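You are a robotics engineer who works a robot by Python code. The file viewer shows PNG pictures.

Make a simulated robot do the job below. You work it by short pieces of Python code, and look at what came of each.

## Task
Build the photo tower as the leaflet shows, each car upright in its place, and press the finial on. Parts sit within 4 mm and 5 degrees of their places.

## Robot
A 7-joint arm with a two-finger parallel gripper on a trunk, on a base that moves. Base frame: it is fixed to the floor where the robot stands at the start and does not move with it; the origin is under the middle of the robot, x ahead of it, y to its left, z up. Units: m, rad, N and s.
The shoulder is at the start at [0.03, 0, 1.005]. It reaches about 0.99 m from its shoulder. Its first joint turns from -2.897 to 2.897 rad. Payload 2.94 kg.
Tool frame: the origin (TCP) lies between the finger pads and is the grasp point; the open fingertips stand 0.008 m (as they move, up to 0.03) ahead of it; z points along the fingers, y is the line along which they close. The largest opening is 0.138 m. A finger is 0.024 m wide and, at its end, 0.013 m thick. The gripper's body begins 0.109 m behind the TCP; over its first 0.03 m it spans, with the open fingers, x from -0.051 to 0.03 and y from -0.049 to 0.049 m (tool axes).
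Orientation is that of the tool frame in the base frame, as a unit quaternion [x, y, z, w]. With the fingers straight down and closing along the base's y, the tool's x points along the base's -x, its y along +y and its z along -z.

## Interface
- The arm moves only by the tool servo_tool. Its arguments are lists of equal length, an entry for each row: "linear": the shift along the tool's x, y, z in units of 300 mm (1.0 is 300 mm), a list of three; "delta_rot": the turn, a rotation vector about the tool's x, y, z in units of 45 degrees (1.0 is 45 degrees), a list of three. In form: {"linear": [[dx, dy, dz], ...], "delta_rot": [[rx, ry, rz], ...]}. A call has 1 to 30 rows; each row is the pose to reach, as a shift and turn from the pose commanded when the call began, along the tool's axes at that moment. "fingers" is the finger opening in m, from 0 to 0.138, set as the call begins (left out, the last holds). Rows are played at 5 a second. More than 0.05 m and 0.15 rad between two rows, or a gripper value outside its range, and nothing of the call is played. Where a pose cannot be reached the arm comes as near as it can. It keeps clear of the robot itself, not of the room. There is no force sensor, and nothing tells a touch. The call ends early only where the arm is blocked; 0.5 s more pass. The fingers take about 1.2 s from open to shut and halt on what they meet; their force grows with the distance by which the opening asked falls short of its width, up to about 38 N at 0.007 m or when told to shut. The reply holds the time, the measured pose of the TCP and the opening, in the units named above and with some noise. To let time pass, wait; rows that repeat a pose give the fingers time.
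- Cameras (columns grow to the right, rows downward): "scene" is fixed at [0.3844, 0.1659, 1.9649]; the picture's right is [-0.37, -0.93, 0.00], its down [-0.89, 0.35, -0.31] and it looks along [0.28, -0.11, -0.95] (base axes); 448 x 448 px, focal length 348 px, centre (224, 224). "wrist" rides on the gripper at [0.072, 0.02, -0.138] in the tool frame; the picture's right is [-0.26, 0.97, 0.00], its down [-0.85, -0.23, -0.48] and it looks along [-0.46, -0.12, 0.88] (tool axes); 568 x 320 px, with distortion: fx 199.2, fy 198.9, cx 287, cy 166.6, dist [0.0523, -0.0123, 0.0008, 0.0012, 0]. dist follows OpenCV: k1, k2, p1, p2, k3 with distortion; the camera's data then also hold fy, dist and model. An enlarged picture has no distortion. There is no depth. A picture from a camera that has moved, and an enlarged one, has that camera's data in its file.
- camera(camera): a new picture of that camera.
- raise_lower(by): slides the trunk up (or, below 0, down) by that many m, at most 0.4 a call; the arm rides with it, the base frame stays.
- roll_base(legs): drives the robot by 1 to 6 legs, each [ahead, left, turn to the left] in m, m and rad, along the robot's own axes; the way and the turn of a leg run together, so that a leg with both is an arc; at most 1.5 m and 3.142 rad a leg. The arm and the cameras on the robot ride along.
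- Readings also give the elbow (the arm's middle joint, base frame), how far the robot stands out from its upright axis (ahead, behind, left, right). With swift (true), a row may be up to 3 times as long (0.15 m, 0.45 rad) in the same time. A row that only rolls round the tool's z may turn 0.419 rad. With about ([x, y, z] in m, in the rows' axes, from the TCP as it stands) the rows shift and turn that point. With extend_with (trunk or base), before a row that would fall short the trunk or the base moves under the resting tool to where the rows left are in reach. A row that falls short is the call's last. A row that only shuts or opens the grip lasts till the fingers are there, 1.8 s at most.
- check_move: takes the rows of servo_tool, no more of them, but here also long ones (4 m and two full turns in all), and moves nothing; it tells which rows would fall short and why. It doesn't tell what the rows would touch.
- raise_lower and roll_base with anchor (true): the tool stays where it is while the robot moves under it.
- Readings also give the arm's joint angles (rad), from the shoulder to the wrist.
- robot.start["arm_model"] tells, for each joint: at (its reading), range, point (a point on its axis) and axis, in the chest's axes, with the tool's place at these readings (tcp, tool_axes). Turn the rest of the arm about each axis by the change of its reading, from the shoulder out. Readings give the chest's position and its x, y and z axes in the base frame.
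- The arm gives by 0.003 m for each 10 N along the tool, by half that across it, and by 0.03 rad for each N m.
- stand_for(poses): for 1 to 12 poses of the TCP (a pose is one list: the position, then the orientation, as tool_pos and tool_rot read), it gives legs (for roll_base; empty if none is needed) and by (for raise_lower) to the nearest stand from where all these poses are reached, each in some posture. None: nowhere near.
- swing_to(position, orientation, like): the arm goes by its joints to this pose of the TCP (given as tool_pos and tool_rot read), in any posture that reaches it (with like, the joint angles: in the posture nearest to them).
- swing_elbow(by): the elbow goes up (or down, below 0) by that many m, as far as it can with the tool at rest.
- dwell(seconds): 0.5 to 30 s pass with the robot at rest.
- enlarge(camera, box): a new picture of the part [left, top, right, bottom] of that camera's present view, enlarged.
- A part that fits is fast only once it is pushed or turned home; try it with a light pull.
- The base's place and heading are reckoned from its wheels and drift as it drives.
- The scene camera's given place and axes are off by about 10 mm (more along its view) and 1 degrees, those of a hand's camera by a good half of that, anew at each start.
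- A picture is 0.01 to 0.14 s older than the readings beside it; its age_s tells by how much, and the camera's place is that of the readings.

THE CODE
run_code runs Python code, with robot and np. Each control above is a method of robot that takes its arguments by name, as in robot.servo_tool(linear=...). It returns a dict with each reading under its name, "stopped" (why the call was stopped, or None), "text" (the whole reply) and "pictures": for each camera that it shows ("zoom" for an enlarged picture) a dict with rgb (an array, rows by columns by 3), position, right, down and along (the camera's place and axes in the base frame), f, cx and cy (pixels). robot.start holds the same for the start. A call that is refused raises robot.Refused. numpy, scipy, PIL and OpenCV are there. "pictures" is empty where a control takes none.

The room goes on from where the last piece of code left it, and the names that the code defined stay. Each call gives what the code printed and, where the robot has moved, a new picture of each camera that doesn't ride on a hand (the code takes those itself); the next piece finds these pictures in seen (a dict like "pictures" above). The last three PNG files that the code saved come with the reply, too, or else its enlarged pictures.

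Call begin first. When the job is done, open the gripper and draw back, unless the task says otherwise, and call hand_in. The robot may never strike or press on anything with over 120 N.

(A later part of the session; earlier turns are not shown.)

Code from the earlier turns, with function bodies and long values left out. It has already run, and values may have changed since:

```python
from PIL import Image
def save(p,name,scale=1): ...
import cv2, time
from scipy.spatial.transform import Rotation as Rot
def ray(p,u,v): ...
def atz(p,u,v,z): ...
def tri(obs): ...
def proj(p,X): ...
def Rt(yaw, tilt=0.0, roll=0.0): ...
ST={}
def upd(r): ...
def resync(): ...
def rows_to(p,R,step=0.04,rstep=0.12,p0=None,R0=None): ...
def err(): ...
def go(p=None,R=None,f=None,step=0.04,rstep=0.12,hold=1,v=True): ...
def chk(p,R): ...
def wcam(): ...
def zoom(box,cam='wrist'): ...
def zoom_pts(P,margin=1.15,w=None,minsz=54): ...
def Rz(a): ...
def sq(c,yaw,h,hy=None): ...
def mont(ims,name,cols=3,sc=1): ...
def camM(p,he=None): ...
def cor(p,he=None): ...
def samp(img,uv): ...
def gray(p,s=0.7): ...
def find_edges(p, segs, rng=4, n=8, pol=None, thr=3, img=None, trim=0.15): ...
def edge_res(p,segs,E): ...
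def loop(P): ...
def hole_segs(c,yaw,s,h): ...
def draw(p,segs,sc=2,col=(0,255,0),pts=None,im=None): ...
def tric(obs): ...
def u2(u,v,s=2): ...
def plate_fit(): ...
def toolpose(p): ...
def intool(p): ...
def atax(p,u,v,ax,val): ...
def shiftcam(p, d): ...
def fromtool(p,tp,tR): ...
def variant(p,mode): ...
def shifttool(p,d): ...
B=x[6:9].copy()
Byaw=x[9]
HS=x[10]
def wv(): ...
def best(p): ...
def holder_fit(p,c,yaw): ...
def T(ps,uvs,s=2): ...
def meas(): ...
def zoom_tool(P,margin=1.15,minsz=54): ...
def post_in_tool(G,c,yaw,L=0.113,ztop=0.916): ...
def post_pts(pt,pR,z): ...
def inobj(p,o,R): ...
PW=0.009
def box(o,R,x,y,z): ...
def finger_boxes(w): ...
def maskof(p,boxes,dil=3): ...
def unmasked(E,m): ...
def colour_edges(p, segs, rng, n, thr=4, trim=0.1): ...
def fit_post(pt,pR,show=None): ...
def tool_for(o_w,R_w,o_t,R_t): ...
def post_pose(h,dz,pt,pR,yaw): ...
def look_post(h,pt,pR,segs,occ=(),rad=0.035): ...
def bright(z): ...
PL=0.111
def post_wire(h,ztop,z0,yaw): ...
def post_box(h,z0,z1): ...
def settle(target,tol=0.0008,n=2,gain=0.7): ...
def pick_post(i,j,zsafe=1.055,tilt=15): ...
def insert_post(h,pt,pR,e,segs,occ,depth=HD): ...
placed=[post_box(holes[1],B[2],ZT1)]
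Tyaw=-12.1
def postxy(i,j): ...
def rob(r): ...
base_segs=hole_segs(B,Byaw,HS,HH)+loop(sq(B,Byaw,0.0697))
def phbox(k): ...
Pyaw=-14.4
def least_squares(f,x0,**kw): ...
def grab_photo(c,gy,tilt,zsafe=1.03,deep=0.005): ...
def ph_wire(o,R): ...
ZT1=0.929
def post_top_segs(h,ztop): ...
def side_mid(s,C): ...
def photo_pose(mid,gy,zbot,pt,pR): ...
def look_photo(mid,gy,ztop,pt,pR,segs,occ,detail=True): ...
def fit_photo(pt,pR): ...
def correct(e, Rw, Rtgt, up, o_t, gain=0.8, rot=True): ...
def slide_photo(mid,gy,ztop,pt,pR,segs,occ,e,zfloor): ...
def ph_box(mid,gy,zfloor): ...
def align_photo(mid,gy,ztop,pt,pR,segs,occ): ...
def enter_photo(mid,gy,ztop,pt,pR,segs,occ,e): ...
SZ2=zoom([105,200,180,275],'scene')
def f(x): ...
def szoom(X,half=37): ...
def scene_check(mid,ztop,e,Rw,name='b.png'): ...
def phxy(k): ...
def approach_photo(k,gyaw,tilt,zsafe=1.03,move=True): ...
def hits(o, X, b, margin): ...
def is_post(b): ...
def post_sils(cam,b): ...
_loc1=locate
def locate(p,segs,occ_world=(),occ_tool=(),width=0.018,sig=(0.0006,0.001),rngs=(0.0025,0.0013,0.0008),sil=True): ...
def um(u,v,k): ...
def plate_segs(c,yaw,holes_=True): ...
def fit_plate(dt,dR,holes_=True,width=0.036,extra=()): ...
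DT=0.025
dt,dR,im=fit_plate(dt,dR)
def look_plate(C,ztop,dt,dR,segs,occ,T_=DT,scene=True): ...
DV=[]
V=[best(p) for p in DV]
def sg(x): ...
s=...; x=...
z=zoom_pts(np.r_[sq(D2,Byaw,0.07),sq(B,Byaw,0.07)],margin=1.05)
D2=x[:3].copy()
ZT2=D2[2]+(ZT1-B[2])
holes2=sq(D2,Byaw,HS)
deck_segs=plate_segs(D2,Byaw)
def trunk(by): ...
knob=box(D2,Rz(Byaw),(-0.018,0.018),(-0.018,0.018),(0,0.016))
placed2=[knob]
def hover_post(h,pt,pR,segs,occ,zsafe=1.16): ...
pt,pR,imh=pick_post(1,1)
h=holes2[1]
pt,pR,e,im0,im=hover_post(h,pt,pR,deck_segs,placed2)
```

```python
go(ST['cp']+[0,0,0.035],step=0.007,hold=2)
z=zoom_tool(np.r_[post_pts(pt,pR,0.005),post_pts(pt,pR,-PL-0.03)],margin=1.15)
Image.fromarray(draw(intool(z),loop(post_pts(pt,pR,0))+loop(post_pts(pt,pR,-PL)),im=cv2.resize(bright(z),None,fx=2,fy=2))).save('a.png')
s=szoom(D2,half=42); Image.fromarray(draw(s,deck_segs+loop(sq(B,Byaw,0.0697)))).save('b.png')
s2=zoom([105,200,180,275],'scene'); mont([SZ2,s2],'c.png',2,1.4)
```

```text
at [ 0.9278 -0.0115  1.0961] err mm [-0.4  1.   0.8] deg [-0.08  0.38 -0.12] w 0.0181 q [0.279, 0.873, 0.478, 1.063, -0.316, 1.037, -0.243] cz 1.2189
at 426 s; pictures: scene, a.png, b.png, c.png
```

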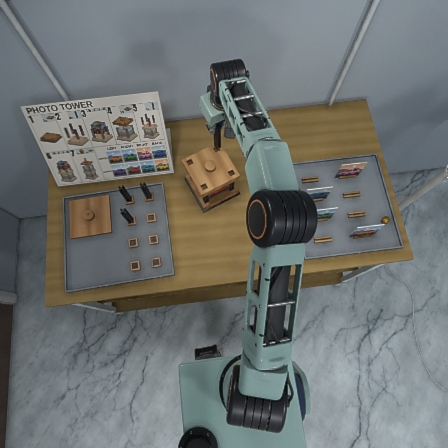

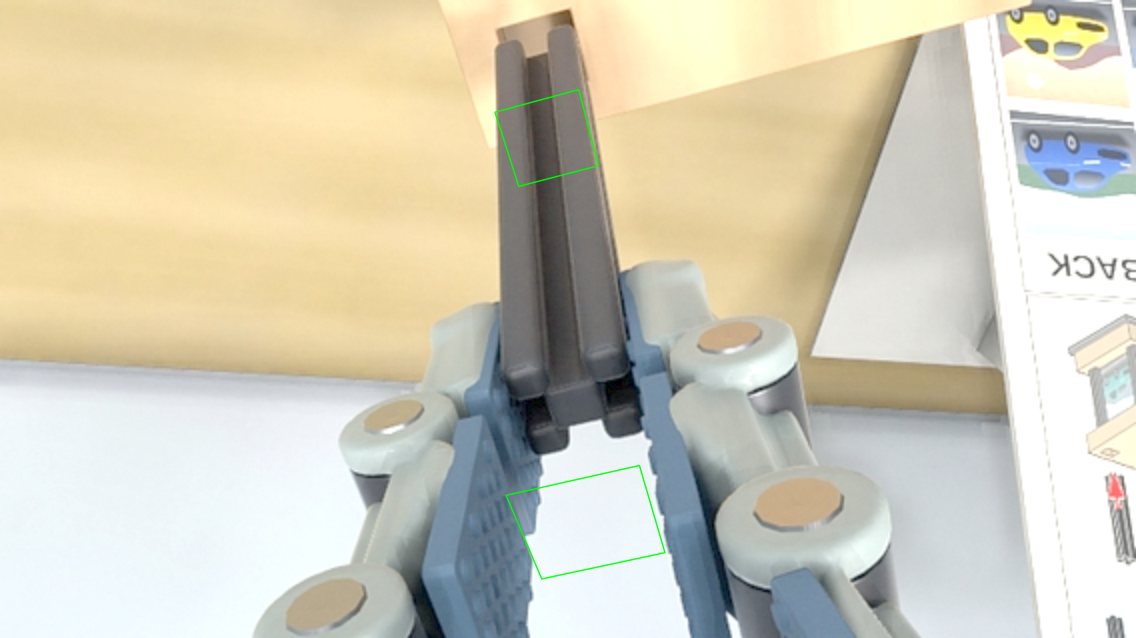

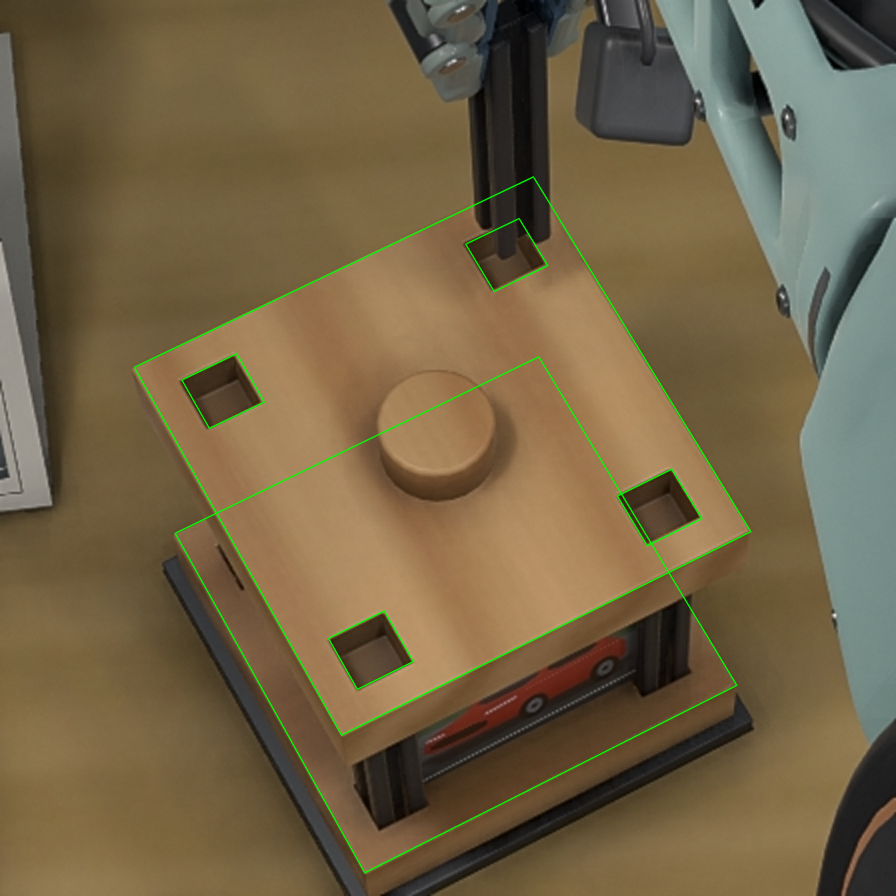

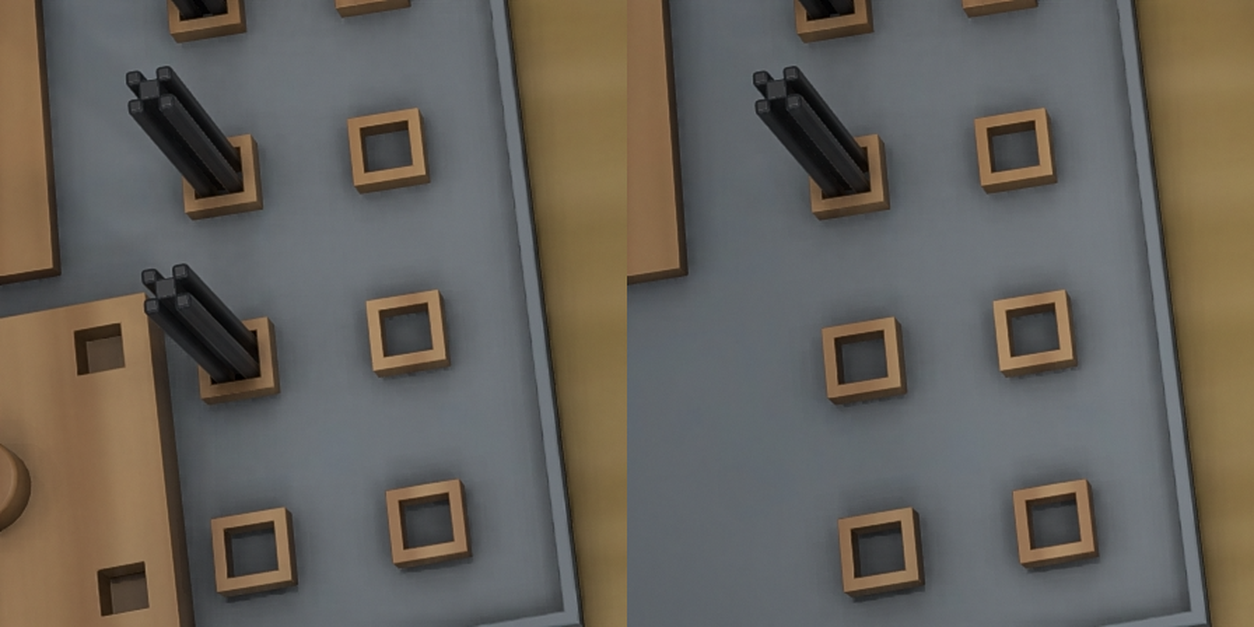

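```python
zc=intool(z)
pt0=pt-pR@np.array([0.006049,-0.001646,0]); pR0=Rot.from_rotvec([0,Rot.from_matrix(pR@Rt(0).T).as_rotvec()[1],0]).as_matrix()@Rt(0)
def f(x):
    o=pt0+pR0@x[:3]; R=pR0@Rot.from_rotvec([x[4],x[3],0]).as_matrix()
    uv=proj(zc,np.array([o,o+R@[-0.0036,0,-PL]]))
    return np.r_[(uv-np.array([u2(577.5,404.5),u2(537.5,55.5)])).ravel(),x[0]/0.001,x[3]/0.02]
s_=least_squares(f,[0,0,-0.018,0,0],x_scale=1e-3); x=s_.x; print(x,s_.fun)
ptn=pt0+pR0@x[:3]; pRn=pR0@Rot.from_rotvec([x[4],x[3],0]).as_matrix()
ptn,pRn,im0=fit_post(ptn,pRn)
e,Rw,im=look_post(h,ptn,pRn,deck_segs,placed2)
def post_wire2(bot,Rw):
    b=bot+sq([0,0,0],0,0.0087)@Rw.T; t=bot+sq([0,0,PL],0,0.0087)@Rw.T; return loop(b)+loop(t)+list(zip(b,t))
s=szoom(h+[0,0,0.06],half=30); mont([draw(s,post_wire2(h+e,Rw)+deck_segs,sc=2)[150:750,250:700],cv2.resize(bright(s),None,fx=2,fy=2)[150:750,250:700]],'a.png',2,1.3)
Image.fromarray(im).save('b.png')
```

```text
[-0.0001 -0.0002 -0.0177  0.008   0.0041] [-0.0077 -0.0332  0.0216  0.0788 -0.0937  0.3988]
in-hand [-0.1586  0.6312 -5.3451] rms 0.68 [12 12 12]
bottom-hole mm [-9.21  0.94 29.89] ang [-0.25  0.6  -0.06] n 89 rms 0.11 d [-1.  -1.  -0.1 -0.3  0.3 -0.1]
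at 426 s; pictures: a.png, b.png
```

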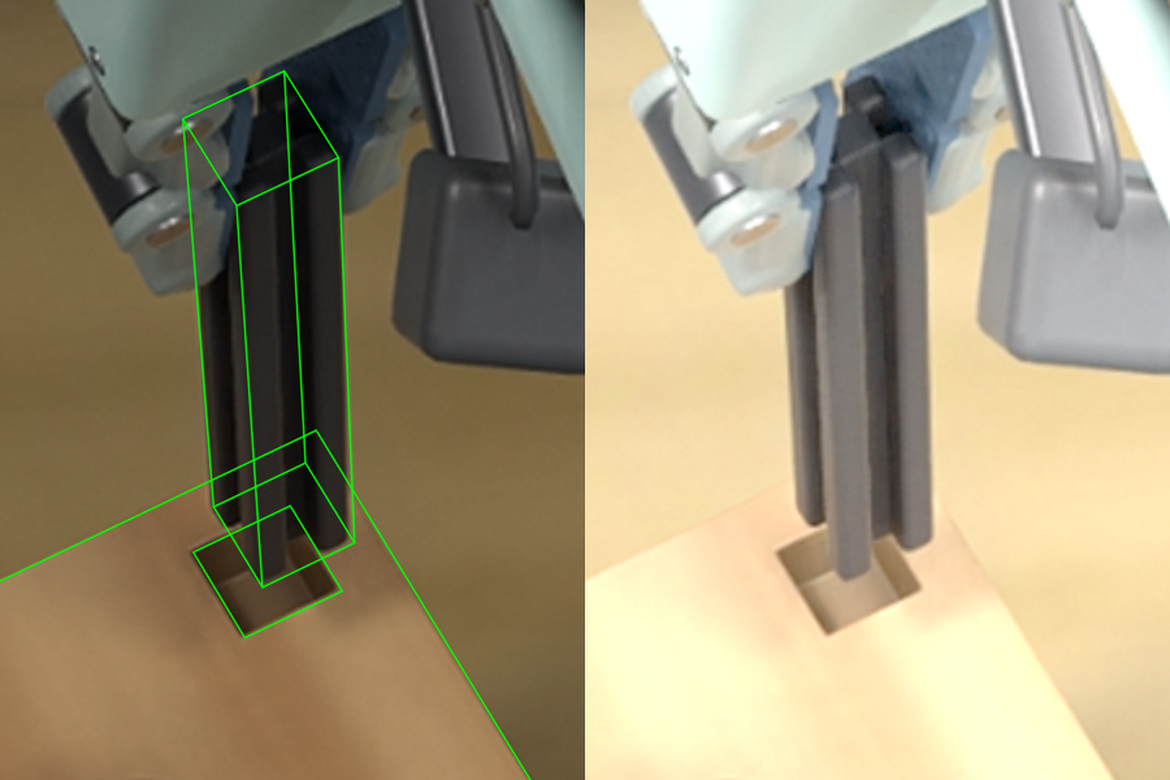

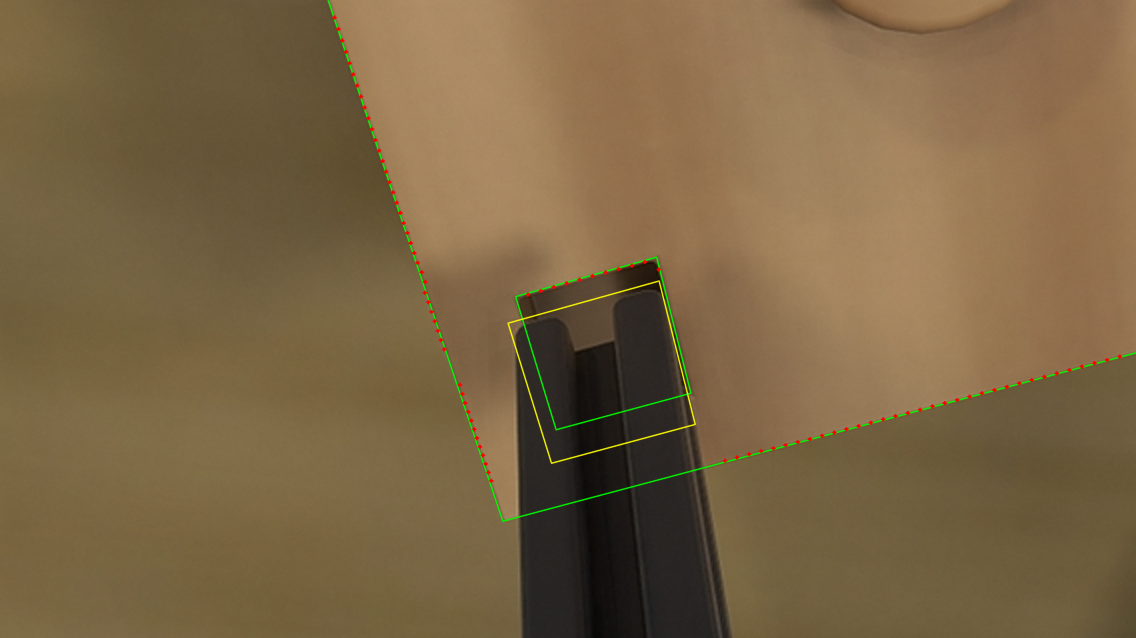

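```python
pt,pR=ptn,pRn
correct(e,Rw,Rz(Byaw),0.012,pt+pR@[0,0,-PL],gain=1.0)
e,Rw,im=look_post(h,pt,pR,deck_segs,placed2)
ok,ims=insert_post(h,pt,pR,e,deck_segs,placed2); print(ok)
mont([im]+ims,'a.png',2,0.5)
if ok: placed2.append(post_box(h,D2[2],ZT2))
```

```text
bottom-hole mm [ 0.62  0.15 11.11] ang [-0.    0.02 -0.07] n 92 rms 0.12 d [-0.6  0.2  0.   0.2  0.2 -0.1]
bottom-hole mm [-0.5  -0.69  2.46] ang [-0.03 -0.11 -0.07] n 76 rms 0.15 d [-1.2 -1.2 -0.6 -0.5  0.5  0.2]
bottom-hole mm [ 0.61 -0.28 -6.15] ang [-0.03 -0.17 -0.09] n 78 rms 0.13 d [-0.5 -0.2 -0.3 -0.1  0.2  0.1]
bottom-hole mm [  0.53  -0.58 -13.17] ang [-0.1  -0.09 -0.05] n 79 rms 0.14 d [-0.3 -0.4 -0.1 -0.1  0.1  0.1]
at [ 0.9353 -0.0128  1.049 ] err mm [-0.2 -0.2  0.3] deg [-0.12  0.04 -0.15] w 0.0181 q [0.284, 0.935, 0.487, 1.084, -0.349, 0.948, -0.23] cz 1.2168
bottom-hole mm [  0.5   -0.16 -16.23] ang [-0.09 -0.13 -0.04] n 79 rms 0.12 d [ 0.1 -0.5  0.1 -0.2 -0.   0.1]
True
at 435 s; pictures: scene, a.png
```

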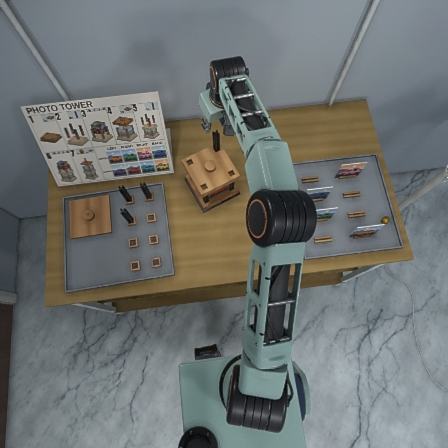

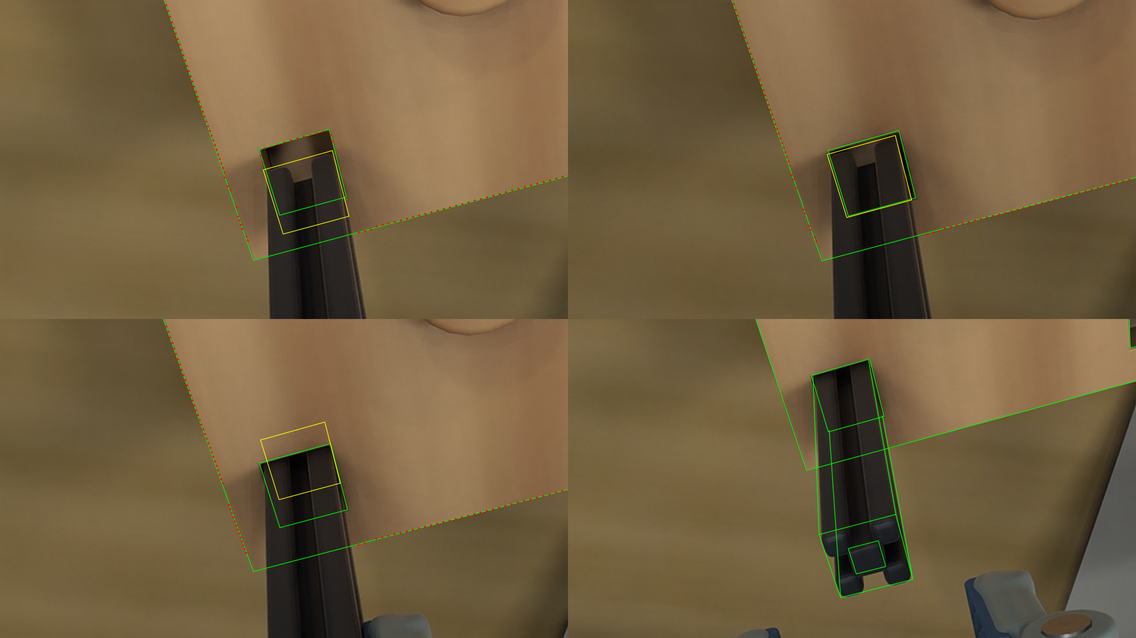

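```python
def post_slip(pt,pR):
    z=zoom_tool(np.r_[post_pts(pt,pR,-0.07),post_pts(pt,pR,-PL-0.035)],margin=1.1); zc=intool(z); g=gray(z)
    ds=np.arange(-0.03,0.008,0.0004)
    pr=np.array([samp(g,proj(zc,pt+np.array([[-0.0036,y,-PL+d] for y in(-0.001,0,0.001)])@pR.T)).mean() for d in ds])
    gr=pr[:-4]-pr[4:]; return ds[2:-2][gr.argmax()],gr.max()
def pick_post(i,j,zsafe=1.08,tilt=15):
    c=postxy(i,j); RP=Rt(Tyaw,tilt); off=-RP@np.array([0,0.0006,0]); zz=max(1.11,ST['cp'][2])
    if not go([ST['cp'][0],ST['cp'][1],zz],f=0.04,v=False): return
    if not go([0.83,0.2,zz],RP,v=False): return
    if not go(c+[0,0,1.02],RP,v=False): return
    if not go(c+[0,0,0.96],RP,hold=2,v=False): return
    z=zoom_pts(np.r_[sq(c+[0,0,0.81],0,0.02),sq(c+[0,0,0.917],0,0.015)])
    hs=loop(sq(c+[0,0,0.8143],Tyaw,0.0147))[:3]
    Lc=_loc1(z,hs,[box(c,Rz(Tyaw),(-PW,PW),(-PW,PW),(0.8143,0.916))],width=0.04,sig=(0.002,0.001))
    dc=-Lc['d'][:3]; dc[2]=0
    im=draw(Lc['cam'],hs+loop(sq(c+[0,0,0.916],Tyaw,0.0036)),sc=1,pts=[e[1] for e in Lc['E']])
    print('holder offset',(dc*1000).round(1),len(Lc['E']),round(Lc['rms'],2))
    if np.linalg.norm(dc)>0.003: print('LARGE'); Image.fromarray(im).save('a.png'); return
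    c=c+0.7*dc; tgt=c+off+[0,0,0.904]
    if not go(tgt,RP,step=0.02,hold=2,v=False): return
    print('settled',(settle(tgt,tol=0.0006,n=3)*1000).round(1))
    go(f=0.0,hold=10,v=False); w=ST['r']['gripper_width']; G=meas(); print('width',w)
    if not 0.015<w<0.0195: return
    go(ST['cp']+[0,0,0.016],step=0.003,v=False,hold=1)
    if not go([ST['cp'][0],ST['cp'][1],zsafe],step=0.02,v=False): return
    pt,pR=post_in_tool(G,c,Tyaw); pt[1]=0.0004
    pR=Rot.from_rotvec([0,Rot.from_matrix(pR@Rt(0).T).as_rotvec()[1],0]).as_matrix()@Rt(0)
    return pt,pR,im
def hover_post(h,pt,pR,segs,occ):
    if not go([0.70,0.22,1.09],Rt(Tyaw,15),v=False): return
    if not go([0.62,0.02,1.06],Rt(Tyaw,15),hold=2,v=False): return
    sl,q=post_slip(pt,pR); print('slip mm',round(sl*1000,1),round(q))
    if abs(sl)>0.005: pt=pt+pR@[0,0,sl]
    pt1,pR1,im0=fit_post(pt,pR)
    if np.linalg.norm(pt1-pt)>0.003: Image.fromarray(im0).save('a.png'); return
    pt,pR=pt1,pR1
    p,R=post_pose(h,0.012,pt,pR,Byaw); zsafe=p[2]+0.10
    if not go([0.70,0.06,zsafe],R,v=False): return
    t=chk([p[0],p[1],zsafe],R)
    if t!='every row is in reach': print(t); return
    if not go([p[0],p[1],zsafe],R,v=False): return
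    if not go(p+[0,0,0.03],R,v=False,hold=1): return
    sl,q=post_slip(pt,pR); print('slip again',round(sl*1000,1),round(q))
    if not go(p,R,step=0.01,hold=2): return
    e,Rw,im=look_post(h,pt,pR,segs,occ)
    return pt,pR,e,im0,im
pt,pR,imh=pick_post(2,1)
h=holes2[2]
pt,pR,e,im0,im=hover_post(h,pt,pR,deck_segs,placed2)
mont([imh,im0],'a.png',2); Image.fromarray(im).save('b.png')
```

```text
holder offset [ 1.1 -0.3  0. ] 26 0.06
settled [-0.1  0.3  0.2]
width 0.018
slip mm 3.2 92
in-hand [ 1.5652  0.3484 -4.1139] rms 0.67 [12 12 12]
slip again 0.0 98
at [0.9197 0.0835 1.0597] err mm [-0.2 -0.5 -0.5] deg [-0.    0.36 -0.17] w 0.018 q [0.068, 0.792, 0.297, 1.265, -0.188, 0.864, -0.148] cz 1.2185
bottom-hole mm [-1.08 -2.05 12.13] ang [-0.07  0.29 -0.19] n 99 rms 0.14 d [-0.  -0.7  0.1 -0.3 -0.   0.1]
at 458 s; pictures: scene, a.png, b.png
```

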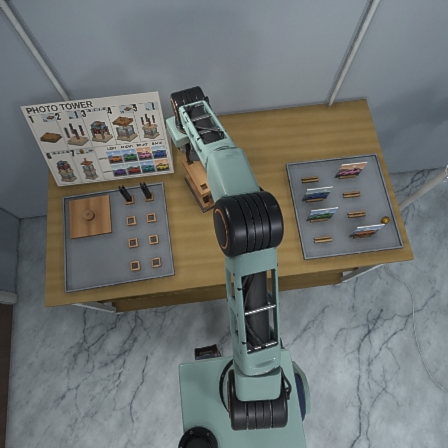

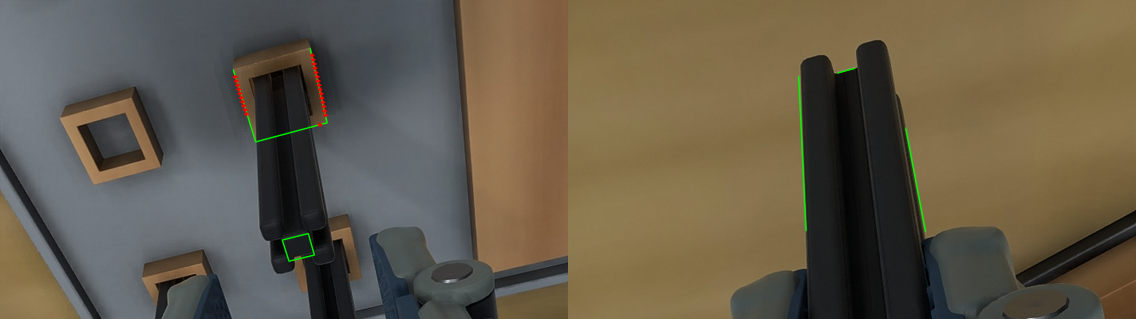

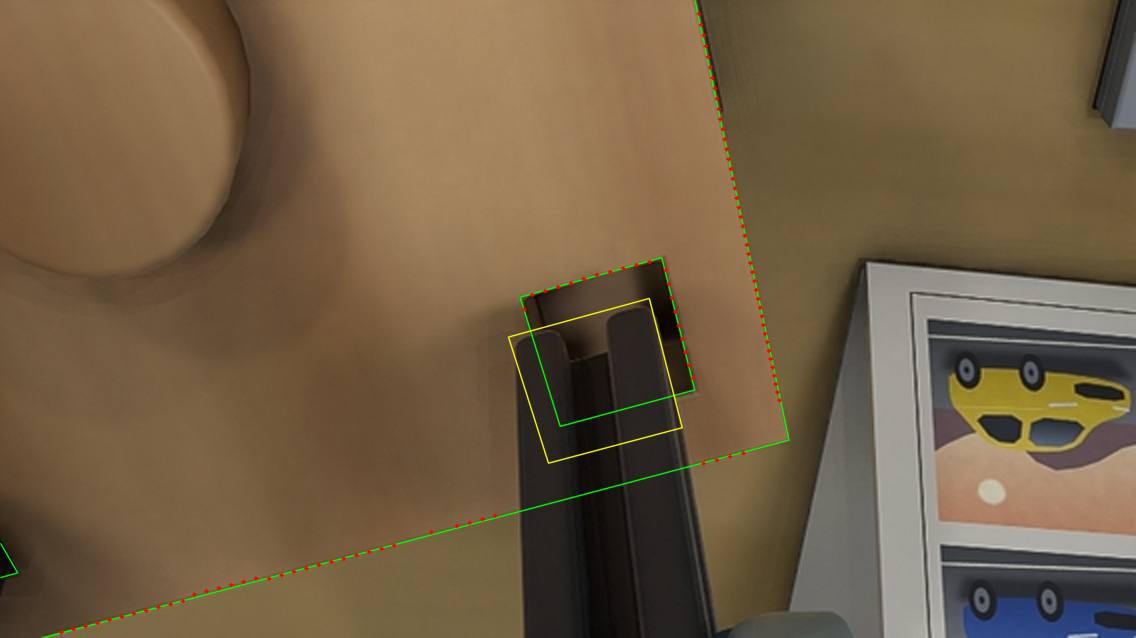

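```python
ok,ims=insert_post(h,pt,pR,e,deck_segs,placed2); print(ok)
mont(ims,'a.png',2,0.5)
assert ok
placed2.append(post_box(h,D2[2],ZT2))
pt,pR,imh=pick_post(3,0)
h=holes2[0]
pt,pR,e,im0,im=hover_post(h,pt,pR,deck_segs,placed2)
mont([imh,im0],'b.png',2); Image.fromarray(im).save('c.png')
```

```text
bottom-hole mm [-0.89  0.15  1.99] ang [-0.09  0.3  -0.14] n 84 rms 0.12 d [-0.   0.2  0.   0.1  0.   0. ]
bottom-hole mm [-0.91  0.09  2.37] ang [-0.08  0.3  -0.15] n 86 rms 0.13 d [-0.1  0.2  0.2  0.   0.  -0. ]
bottom-hole mm [-0.18 -0.39  2.54] ang [-0.15  0.24 -0.2 ] n 84 rms 0.14 d [-0.3 -0.6 -0.2 -0.1  0.1 -0.1]
bottom-hole mm [ 0.48 -0.32 -5.83] ang [-0.09  0.23 -0.18] n 87 rms 0.13 d [-0.4 -0.6  0.4 -0.3  0.1 -0.2]
bottom-hole mm [  0.34   0.14 -12.62] ang [-0.16  0.23 -0.14] n 86 rms 0.12 d [-0.  -0.6  0.3 -0.2 -0.  -0.1]
at [0.9207 0.0848 1.0315] err mm [-0.7 -1.2  2. ] deg [-0.12  0.24 -0.07] w 0.018 q [0.059, 0.827, 0.286, 1.29, -0.197, 0.801, -0.14] cz 1.2186
bottom-hole mm [  0.27   0.08 -16.21] ang [-0.26  0.09 -0.19] n 84 rms 0.13 d [-0.5  0.  -0.4  0.1  0.1 -0.1]
True
holder offset [-0.1 -0.6  0. ] 27 0.07
settled [-1.1 -0.7  0.5]
width 0.0178
slip mm 5.2 96
in-hand [ -0.0691   1.6487 -11.309 ] rms 0.97 [ 8  9 12]
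slip again 0.0 108
at [ 0.8348 -0.0267  1.0571] err mm [-0.3  0.4  1.8] deg [-0.08  0.18  0.1 ] w 0.0178 q [0.194, 0.639, 0.106, 1.527, 0.091, 0.761, -0.548] cz 1.2184
bottom-hole mm [-1.7  -1.47 13.23] ang [-0.18  0.2  -0.  ] n 89 rms 0.11 d [-0.9 -1.  -0.3 -0.3  0.3 -0.1]
at 490 s; pictures: scene, a.png, b.png, c.png
```

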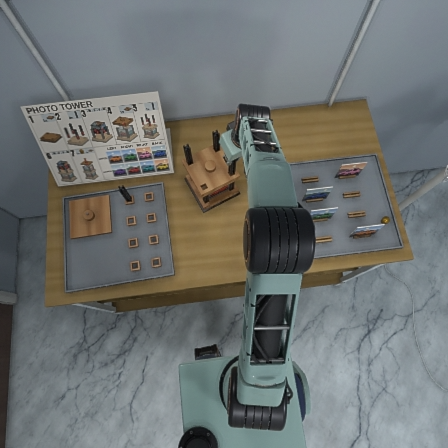

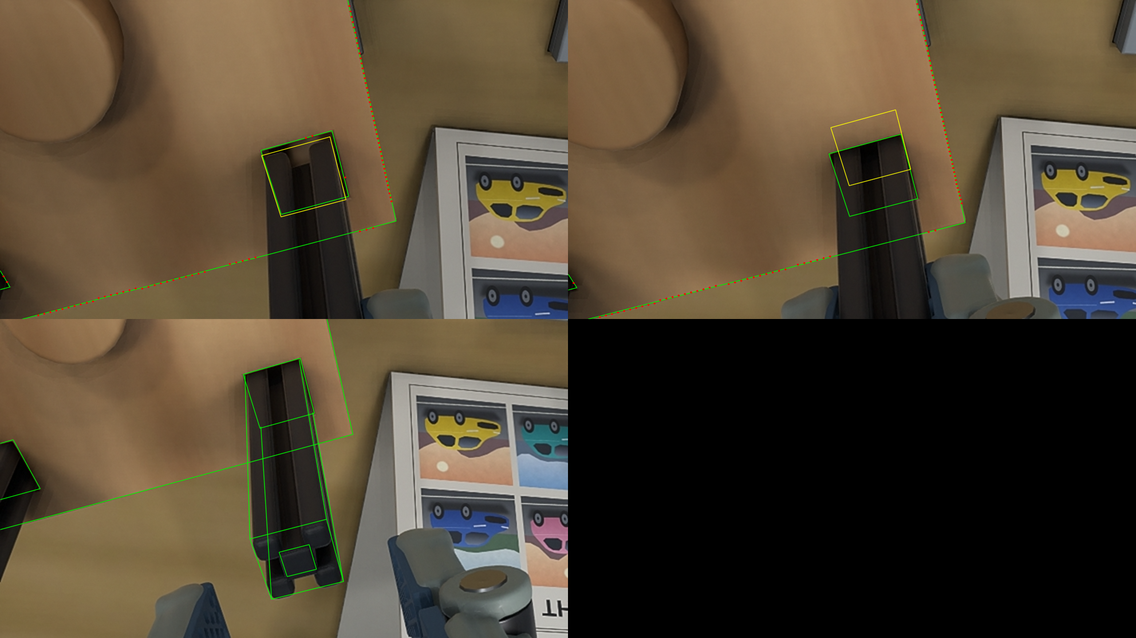

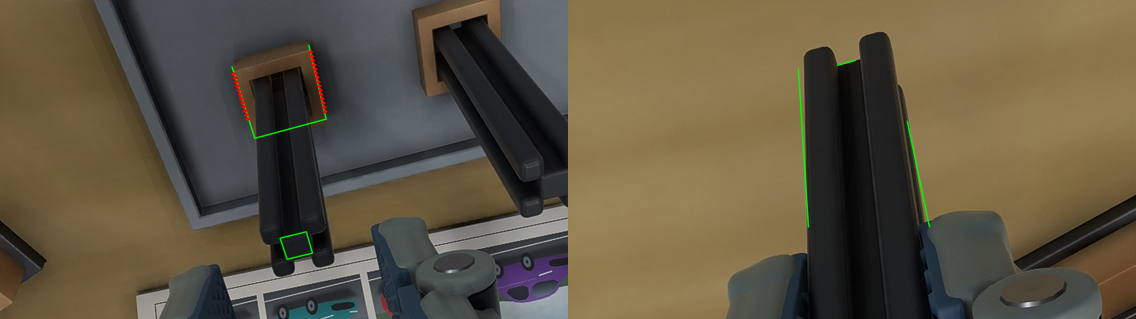

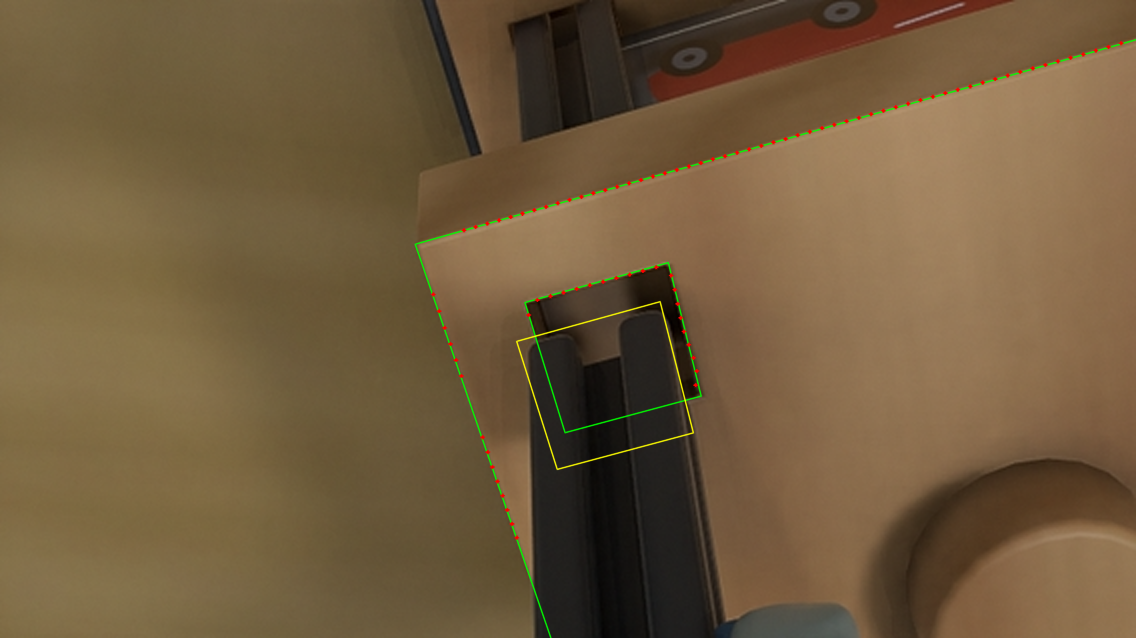

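```python
pR0=Rot.from_rotvec([0,Rot.from_matrix(pR@Rt(0).T).as_rotvec()[1],0]).as_matrix()@Rt(0)
pt0=pt+pR0@[0.0024,0,-0.0052]; pt0[1]=0.0004
pt,pR,im0=fit_post(pt0,pR0)
e,Rw,im=look_post(h,pt,pR,deck_segs,placed2)
Image.fromarray(im0).save('a.png'); Image.fromarray(im).save('b.png')
```

```text
in-hand [ 0.0937  0.4104 -1.2794] rms 0.6 [ 9 10 12]
bottom-hole mm [ 0.78 -1.56  8.01] ang [ 0.39  0.2  -0.  ] n 89 rms 0.11 d [-0.9 -1.  -0.3 -0.3  0.3 -0.1]
at 490 s; pictures: a.png, b.png
```

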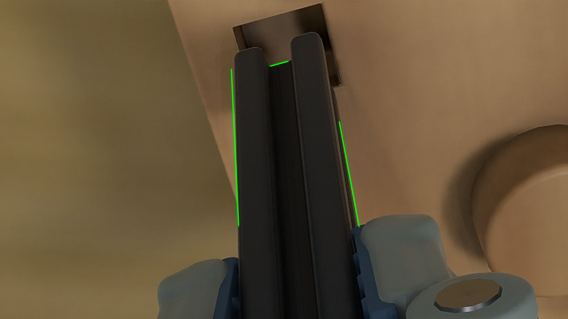

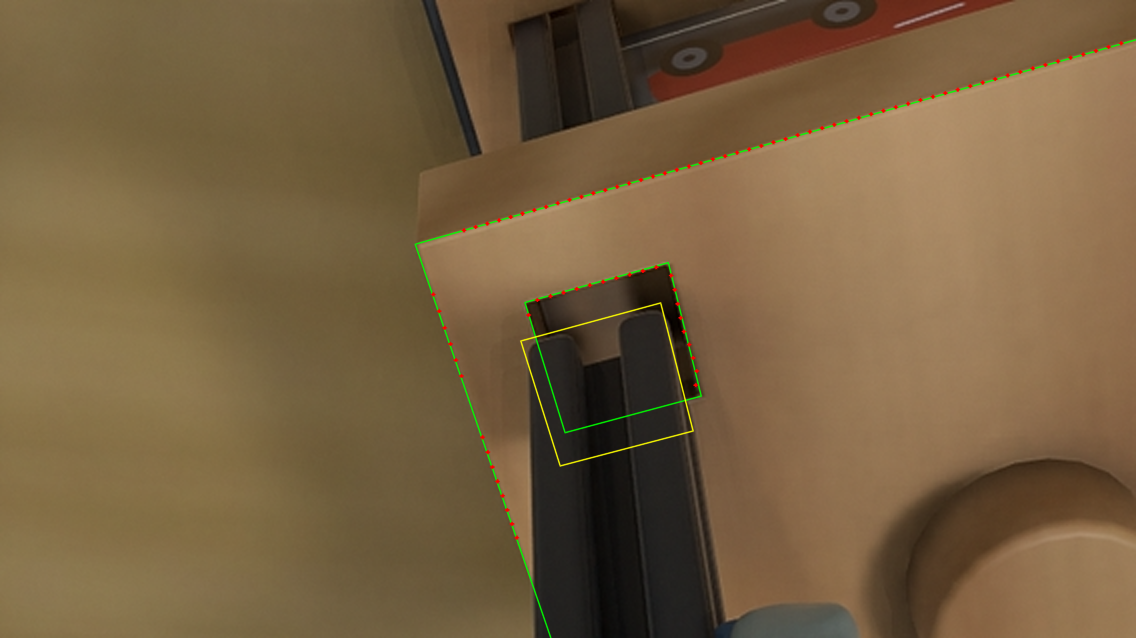

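```python
correct(e,Rw,Rz(Byaw),0.008,pt+pR@[0,0,-PL],gain=0.8)
e,Rw,im=look_post(h,pt,pR,deck_segs,placed2)
ok,ims=insert_post(h,pt,pR,e,deck_segs,placed2); print(ok)
mont(ims,'a.png',2,0.5)
assert ok
placed2.append(post_box(h,D2[2],ZT2))
_ps=post_slip
def post_slip(pt,pR):
    s,q=_ps(pt,pR); print('raw slip',round(s*1000,1)); return (s if s<-0.006 else 0.0),q
pt,pR,imh=pick_post(3,1)
h=holes2[3]
pt,pR,e,im0,im=hover_post(h,pt,pR,deck_segs,placed2)
mont([imh,im0],'b.png',2); Image.fromarray(im).save('c.png')
```

```text
bottom-hole mm [ 0.24 -0.23  8.43] ang [ 0.38  0.23 -0.01] n 84 rms 0.09 d [-0.7  0.1 -0.4  0.1  0.2 -0.1]
bottom-hole mm [-0.16  0.58  1.85] ang [0.36 0.18 0.02] n 71 rms 0.04 d [-0.6 -0.1 -0.2 -0.   0.2 -0. ]
bottom-hole mm [ 0.04 -0.19 -6.06] ang [ 0.32  0.19 -0.01] n 69 rms 0.24 d [ 0.3 -1.2  0.3 -0.4 -0.1  0.2]
bottom-hole mm [ -0.17  -0.02 -11.92] ang [0.25 0.24 0.01] n 66 rms 0.19 d [ 0.2 -1.   0.2 -0.3 -0.   0.2]
at [ 0.8322 -0.0248  1.0335] err mm [-1.7  0.6  5. ] deg [-0.23  0.24  0.04] w 0.0178 q [0.19, 0.665, 0.106, 1.562, 0.089, 0.695, -0.55] cz 1.2171
bottom-hole mm [ -0.41   0.09 -15.09] ang [ 0.12 -0.05 -0.05] n 65 rms 0.21 d [-0.3 -1.5  0.1 -0.5  0.   0.2]
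True
holder offset [-0.1 -0.6  0. ] 26 0.08
settled [-0.5 -0.1  0. ]
width 0.0182
raw slip 4.8
slip mm 0.0 102
in-hand [2.3787 0.166  2.4931] rms 0.68 [12 12 12]
raw slip 0.0
slip again 0.0 116
at [0.8202 0.0729 1.0597] err mm [-0.8  1.  -0.5] deg [-0.2   0.33 -0.13] w 0.0182 q [-0.115, 0.525, -0.072, 1.71, 0.176, 0.67, -0.442] cz 1.2169
bottom-hole mm [-1.55 -0.54 12.32] ang [-0.14  0.36 -0.08] n 98 rms 0.13 d [ 0.4 -0.5  0.2 -0.2 -0.1  0.2]
at 521 s; pictures: scene, a.png, b.png, c.png
```

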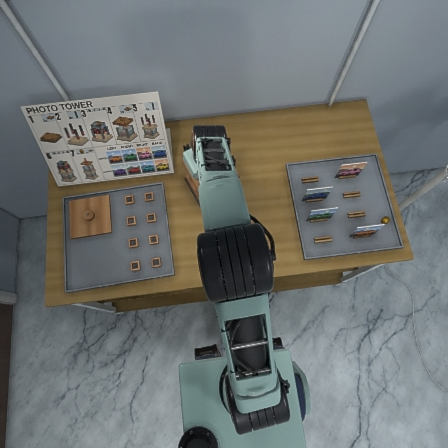

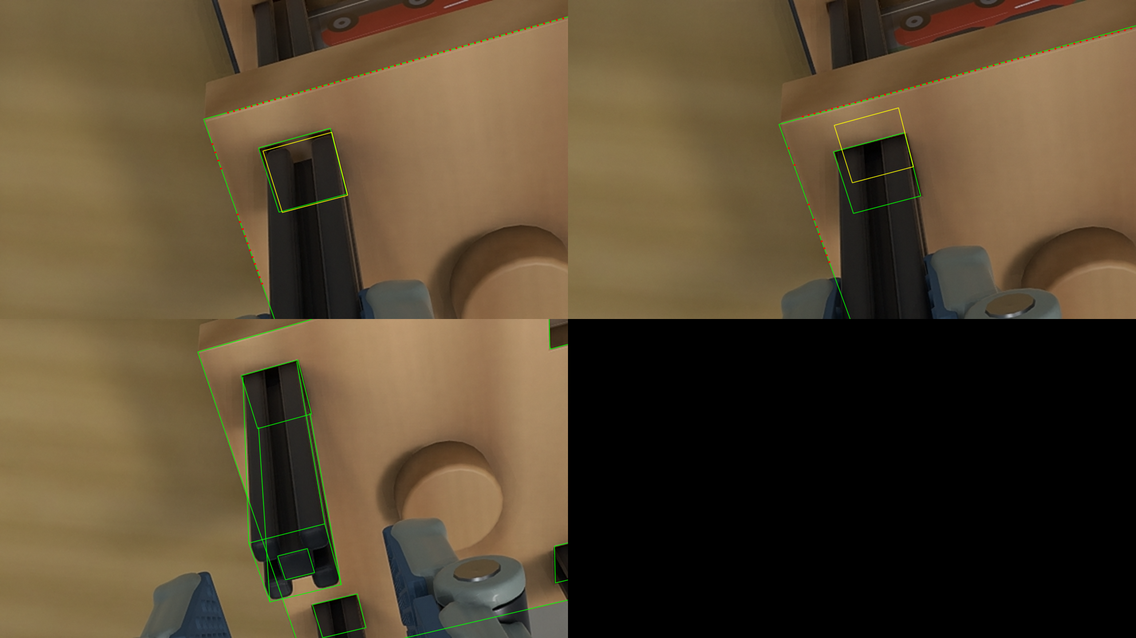

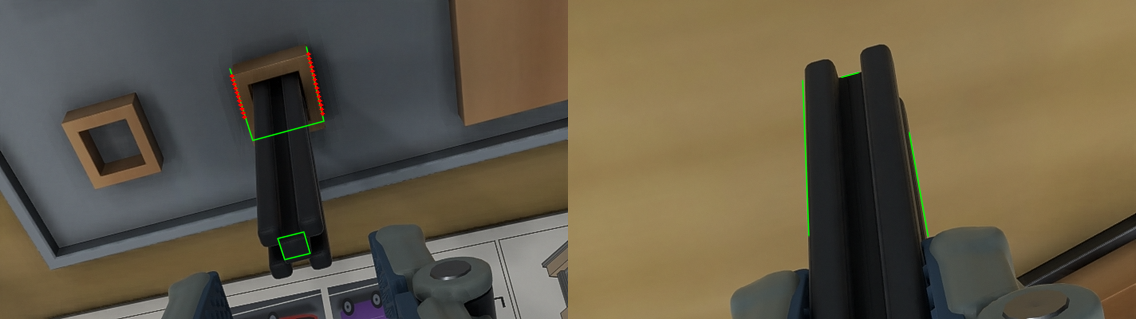

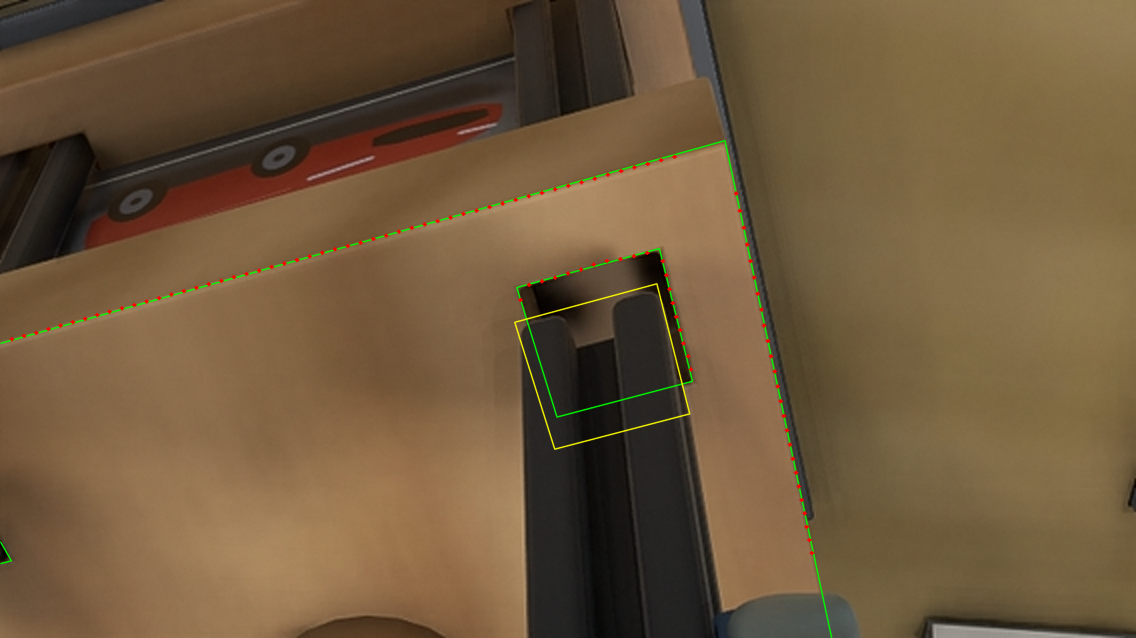

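```python
ok,ims=insert_post(h,pt,pR,e,deck_segs,placed2); print(ok)
mont(ims,'a.png',2,0.5)
assert ok
placed2.append(post_box(h,D2[2],ZT2))
go([0.80,0.05,1.12],v=False); go([0.70,-0.12,1.10],Rt(20,15),v=False)
for k,yaw,tl in [('blue',Pyaw+90,20),('orange',Pyaw+90,10),('pink',Pyaw-90,30),('pink',Pyaw-90,35),('green',Pyaw-90,10)]:
    print(k,tl,chk(phxy(k)-[0,0,0.005],Rt(yaw,tl)))
m_=side_mid('back',D2)
for tl in (15,20,25): print(tl,chk([m_[0],m_[1],1.16],Rt(Byaw-90,tl)))
c,g0,im0=approach_photo('blue',Pyaw+90,20); Image.fromarray(im0).save('b.png')
s=szoom(D2+[0,0,0.02],half=42); save(s,'c.png',2)
```

```text
bottom-hole mm [ 0.32 -0.18  2.43] ang [-0.11  0.27 -0.06] n 88 rms 0.12 d [ 0.3 -0.2 -0.  -0.1 -0.1  0.2]
bottom-hole mm [ 0.16 -0.36 -5.69] ang [-0.17  0.28 -0.08] n 75 rms 0.08 d [ 0.2 -1.2  0.1 -0.4 -0.   0.1]
bottom-hole mm [  0.35  -0.36 -12.63] ang [-0.08  0.29 -0.15] n 73 rms 0.12 d [ 0.2 -0.6  0.4 -0.3 -0.1  0.2]
at [0.8215 0.0723 1.0328] err mm [-0.3 -0.5  3.6] deg [-0.19  0.1  -0.13] w 0.0182 q [-0.105, 0.572, -0.058, 1.726, 0.187, 0.604, -0.454] cz 1.2169
bottom-hole mm [  0.2   -0.38 -15.96] ang [-0.19  0.14 -0.19] n 70 rms 0.08 d [ 0.1  0.3  0.   0.  -0.   0.1]
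True
blue 20 every row is in reach
orange 10 every row is in reach
pink 30 every row is in reach
pink 35 every row is in reach
green 10 every row is in reach
15 every row is in reach
20 every row is in reach
25 every row is in reach
photo top offset mm [-0.41  0.01] yaw -0.6 lean deg 3.16 foot offset [ -0.4   4.7 -84.9] [25  3 25  3 25 20] 0.56
at 536 s; pictures: scene, a.png, b.png, c.png
```

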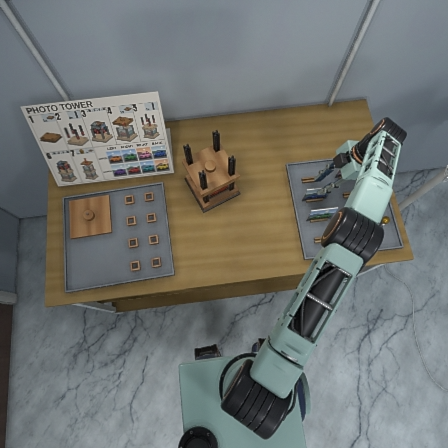

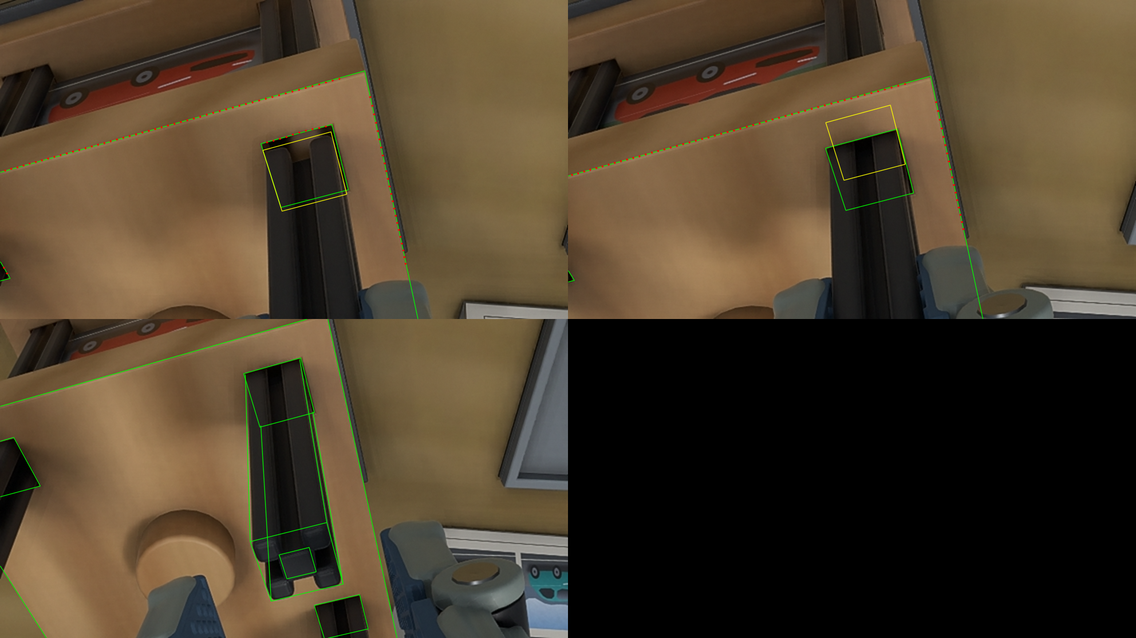

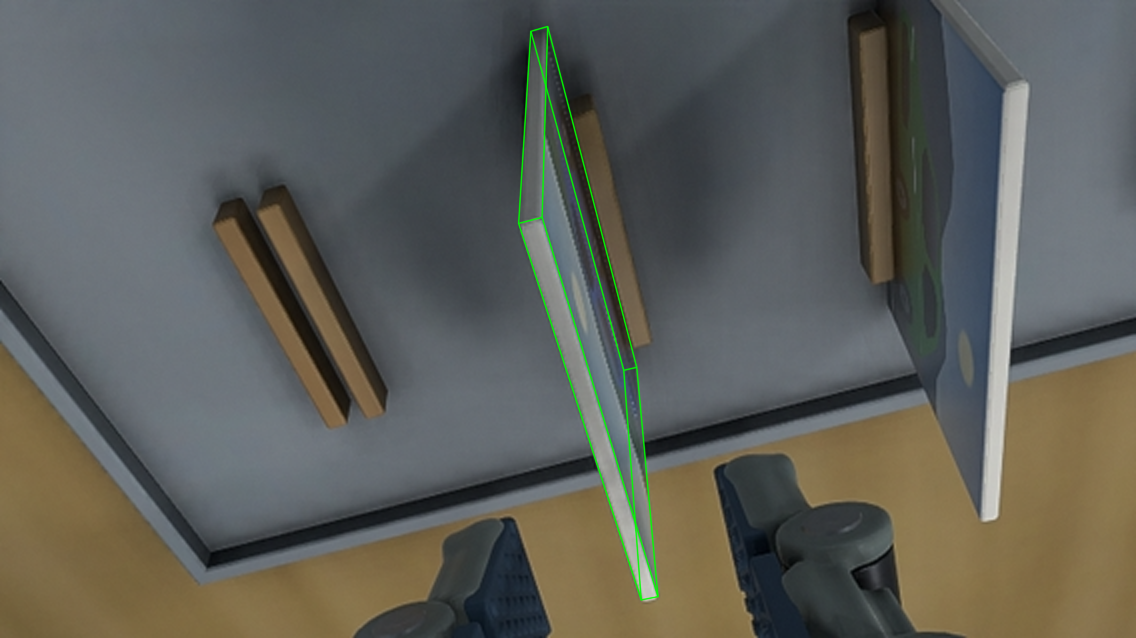

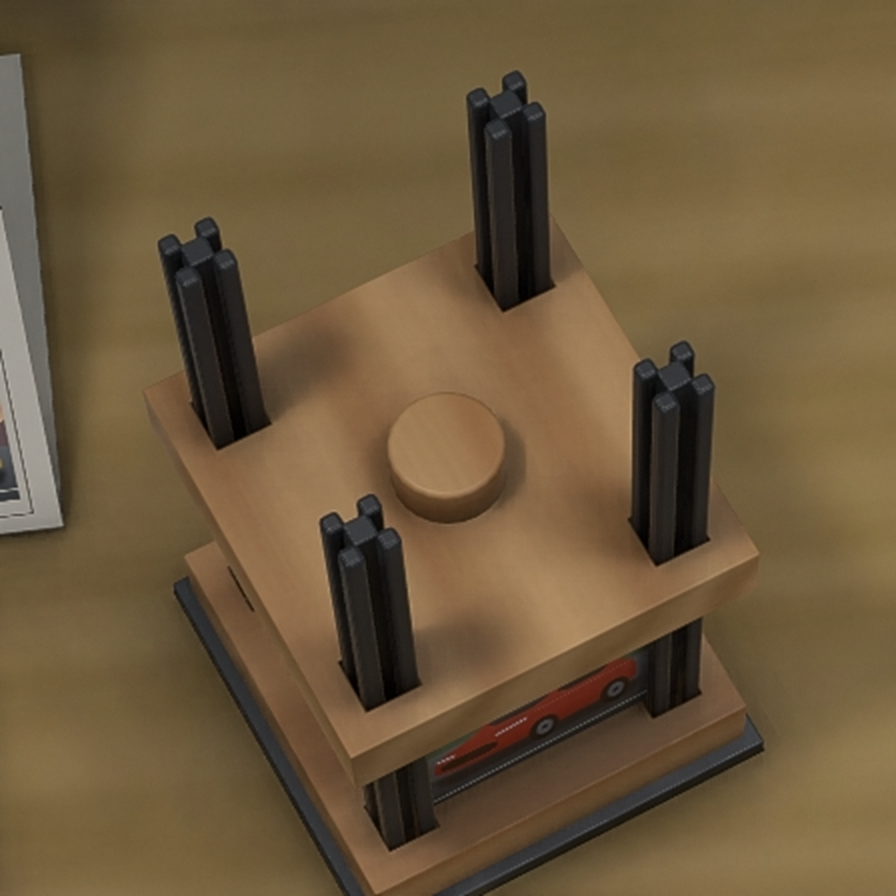

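```python
def grab_photo(c,gy,tilt,zsafe=1.03,deep=0.005):
    RP=Rt(gy,tilt); tgt=c-[0,0,deep]-RP@np.array([0,0.0006,0])
    if not go(tgt+[0,0,0.04],RP,v=False,hold=0): return
    if not go(tgt,RP,step=0.015,hold=2,v=False): return
    print('settled',(settle(tgt,tol=0.0006,n=3)*1000).round(1))
    go(f=0.0,hold=10,v=False); w=ST['r']['gripper_width']; G=meas(); print('width',w)
    go(ST['cp']+[0,0,0.016],step=0.003,v=False,hold=1)
    go([ST['cp'][0],ST['cp'][1],0.96],step=0.02,v=False,hold=0)
    d=ST['cp'][:2]-[0.254,0.162]; d=d/np.linalg.norm(d)
    if not go([ST['cp'][0],ST['cp'][1],zsafe],step=0.02,v=False,hold=2): return
    pt=G[1].T@(c-G[0]); pR=G[1].T@Rz(gy); pt[1]=0.0005
    pR=Rot.from_rotvec([0,Rot.from_matrix(pR@Rt(0).T).as_rotvec()[1],0]).as_matrix()@Rt(0)
    return pt,pR
def show_inhand(pt,pR,name='a.png'):
    z=zoom_tool(np.array(ph_wire(pt,pR)).reshape(-1,3),margin=1.2)
    Image.fromarray(draw(intool(z),ph_wire(pt,pR))).save(name); return z
pt,pR=grab_photo(c,g0,20,zsafe=1.025)
go([0.62,-0.10,1.05],Rt(-10,20),hold=2)
pt1,pR1,im=fit_photo(pt,pR); z=show_inhand(pt1,pR1)
```

```text
settled [ 0.2 -0.5 -0. ]
width 0.0038
at [ 0.6203 -0.099   1.0514] err mm [0.3 1.  1.4] deg [-0.17  0.48 -0.05] w 0.0038 q [0.387, 0.251, -0.096, 2.213, 0.494, 0.428, -0.979] cz 1.2192
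in-hand [ 0.37 -0.23  0.04  1.8  -0.55  0.3   0.37 -0.05] rms 0.15 [20 19  6  6  7]
at 550 s; pictures: scene, a.png
```

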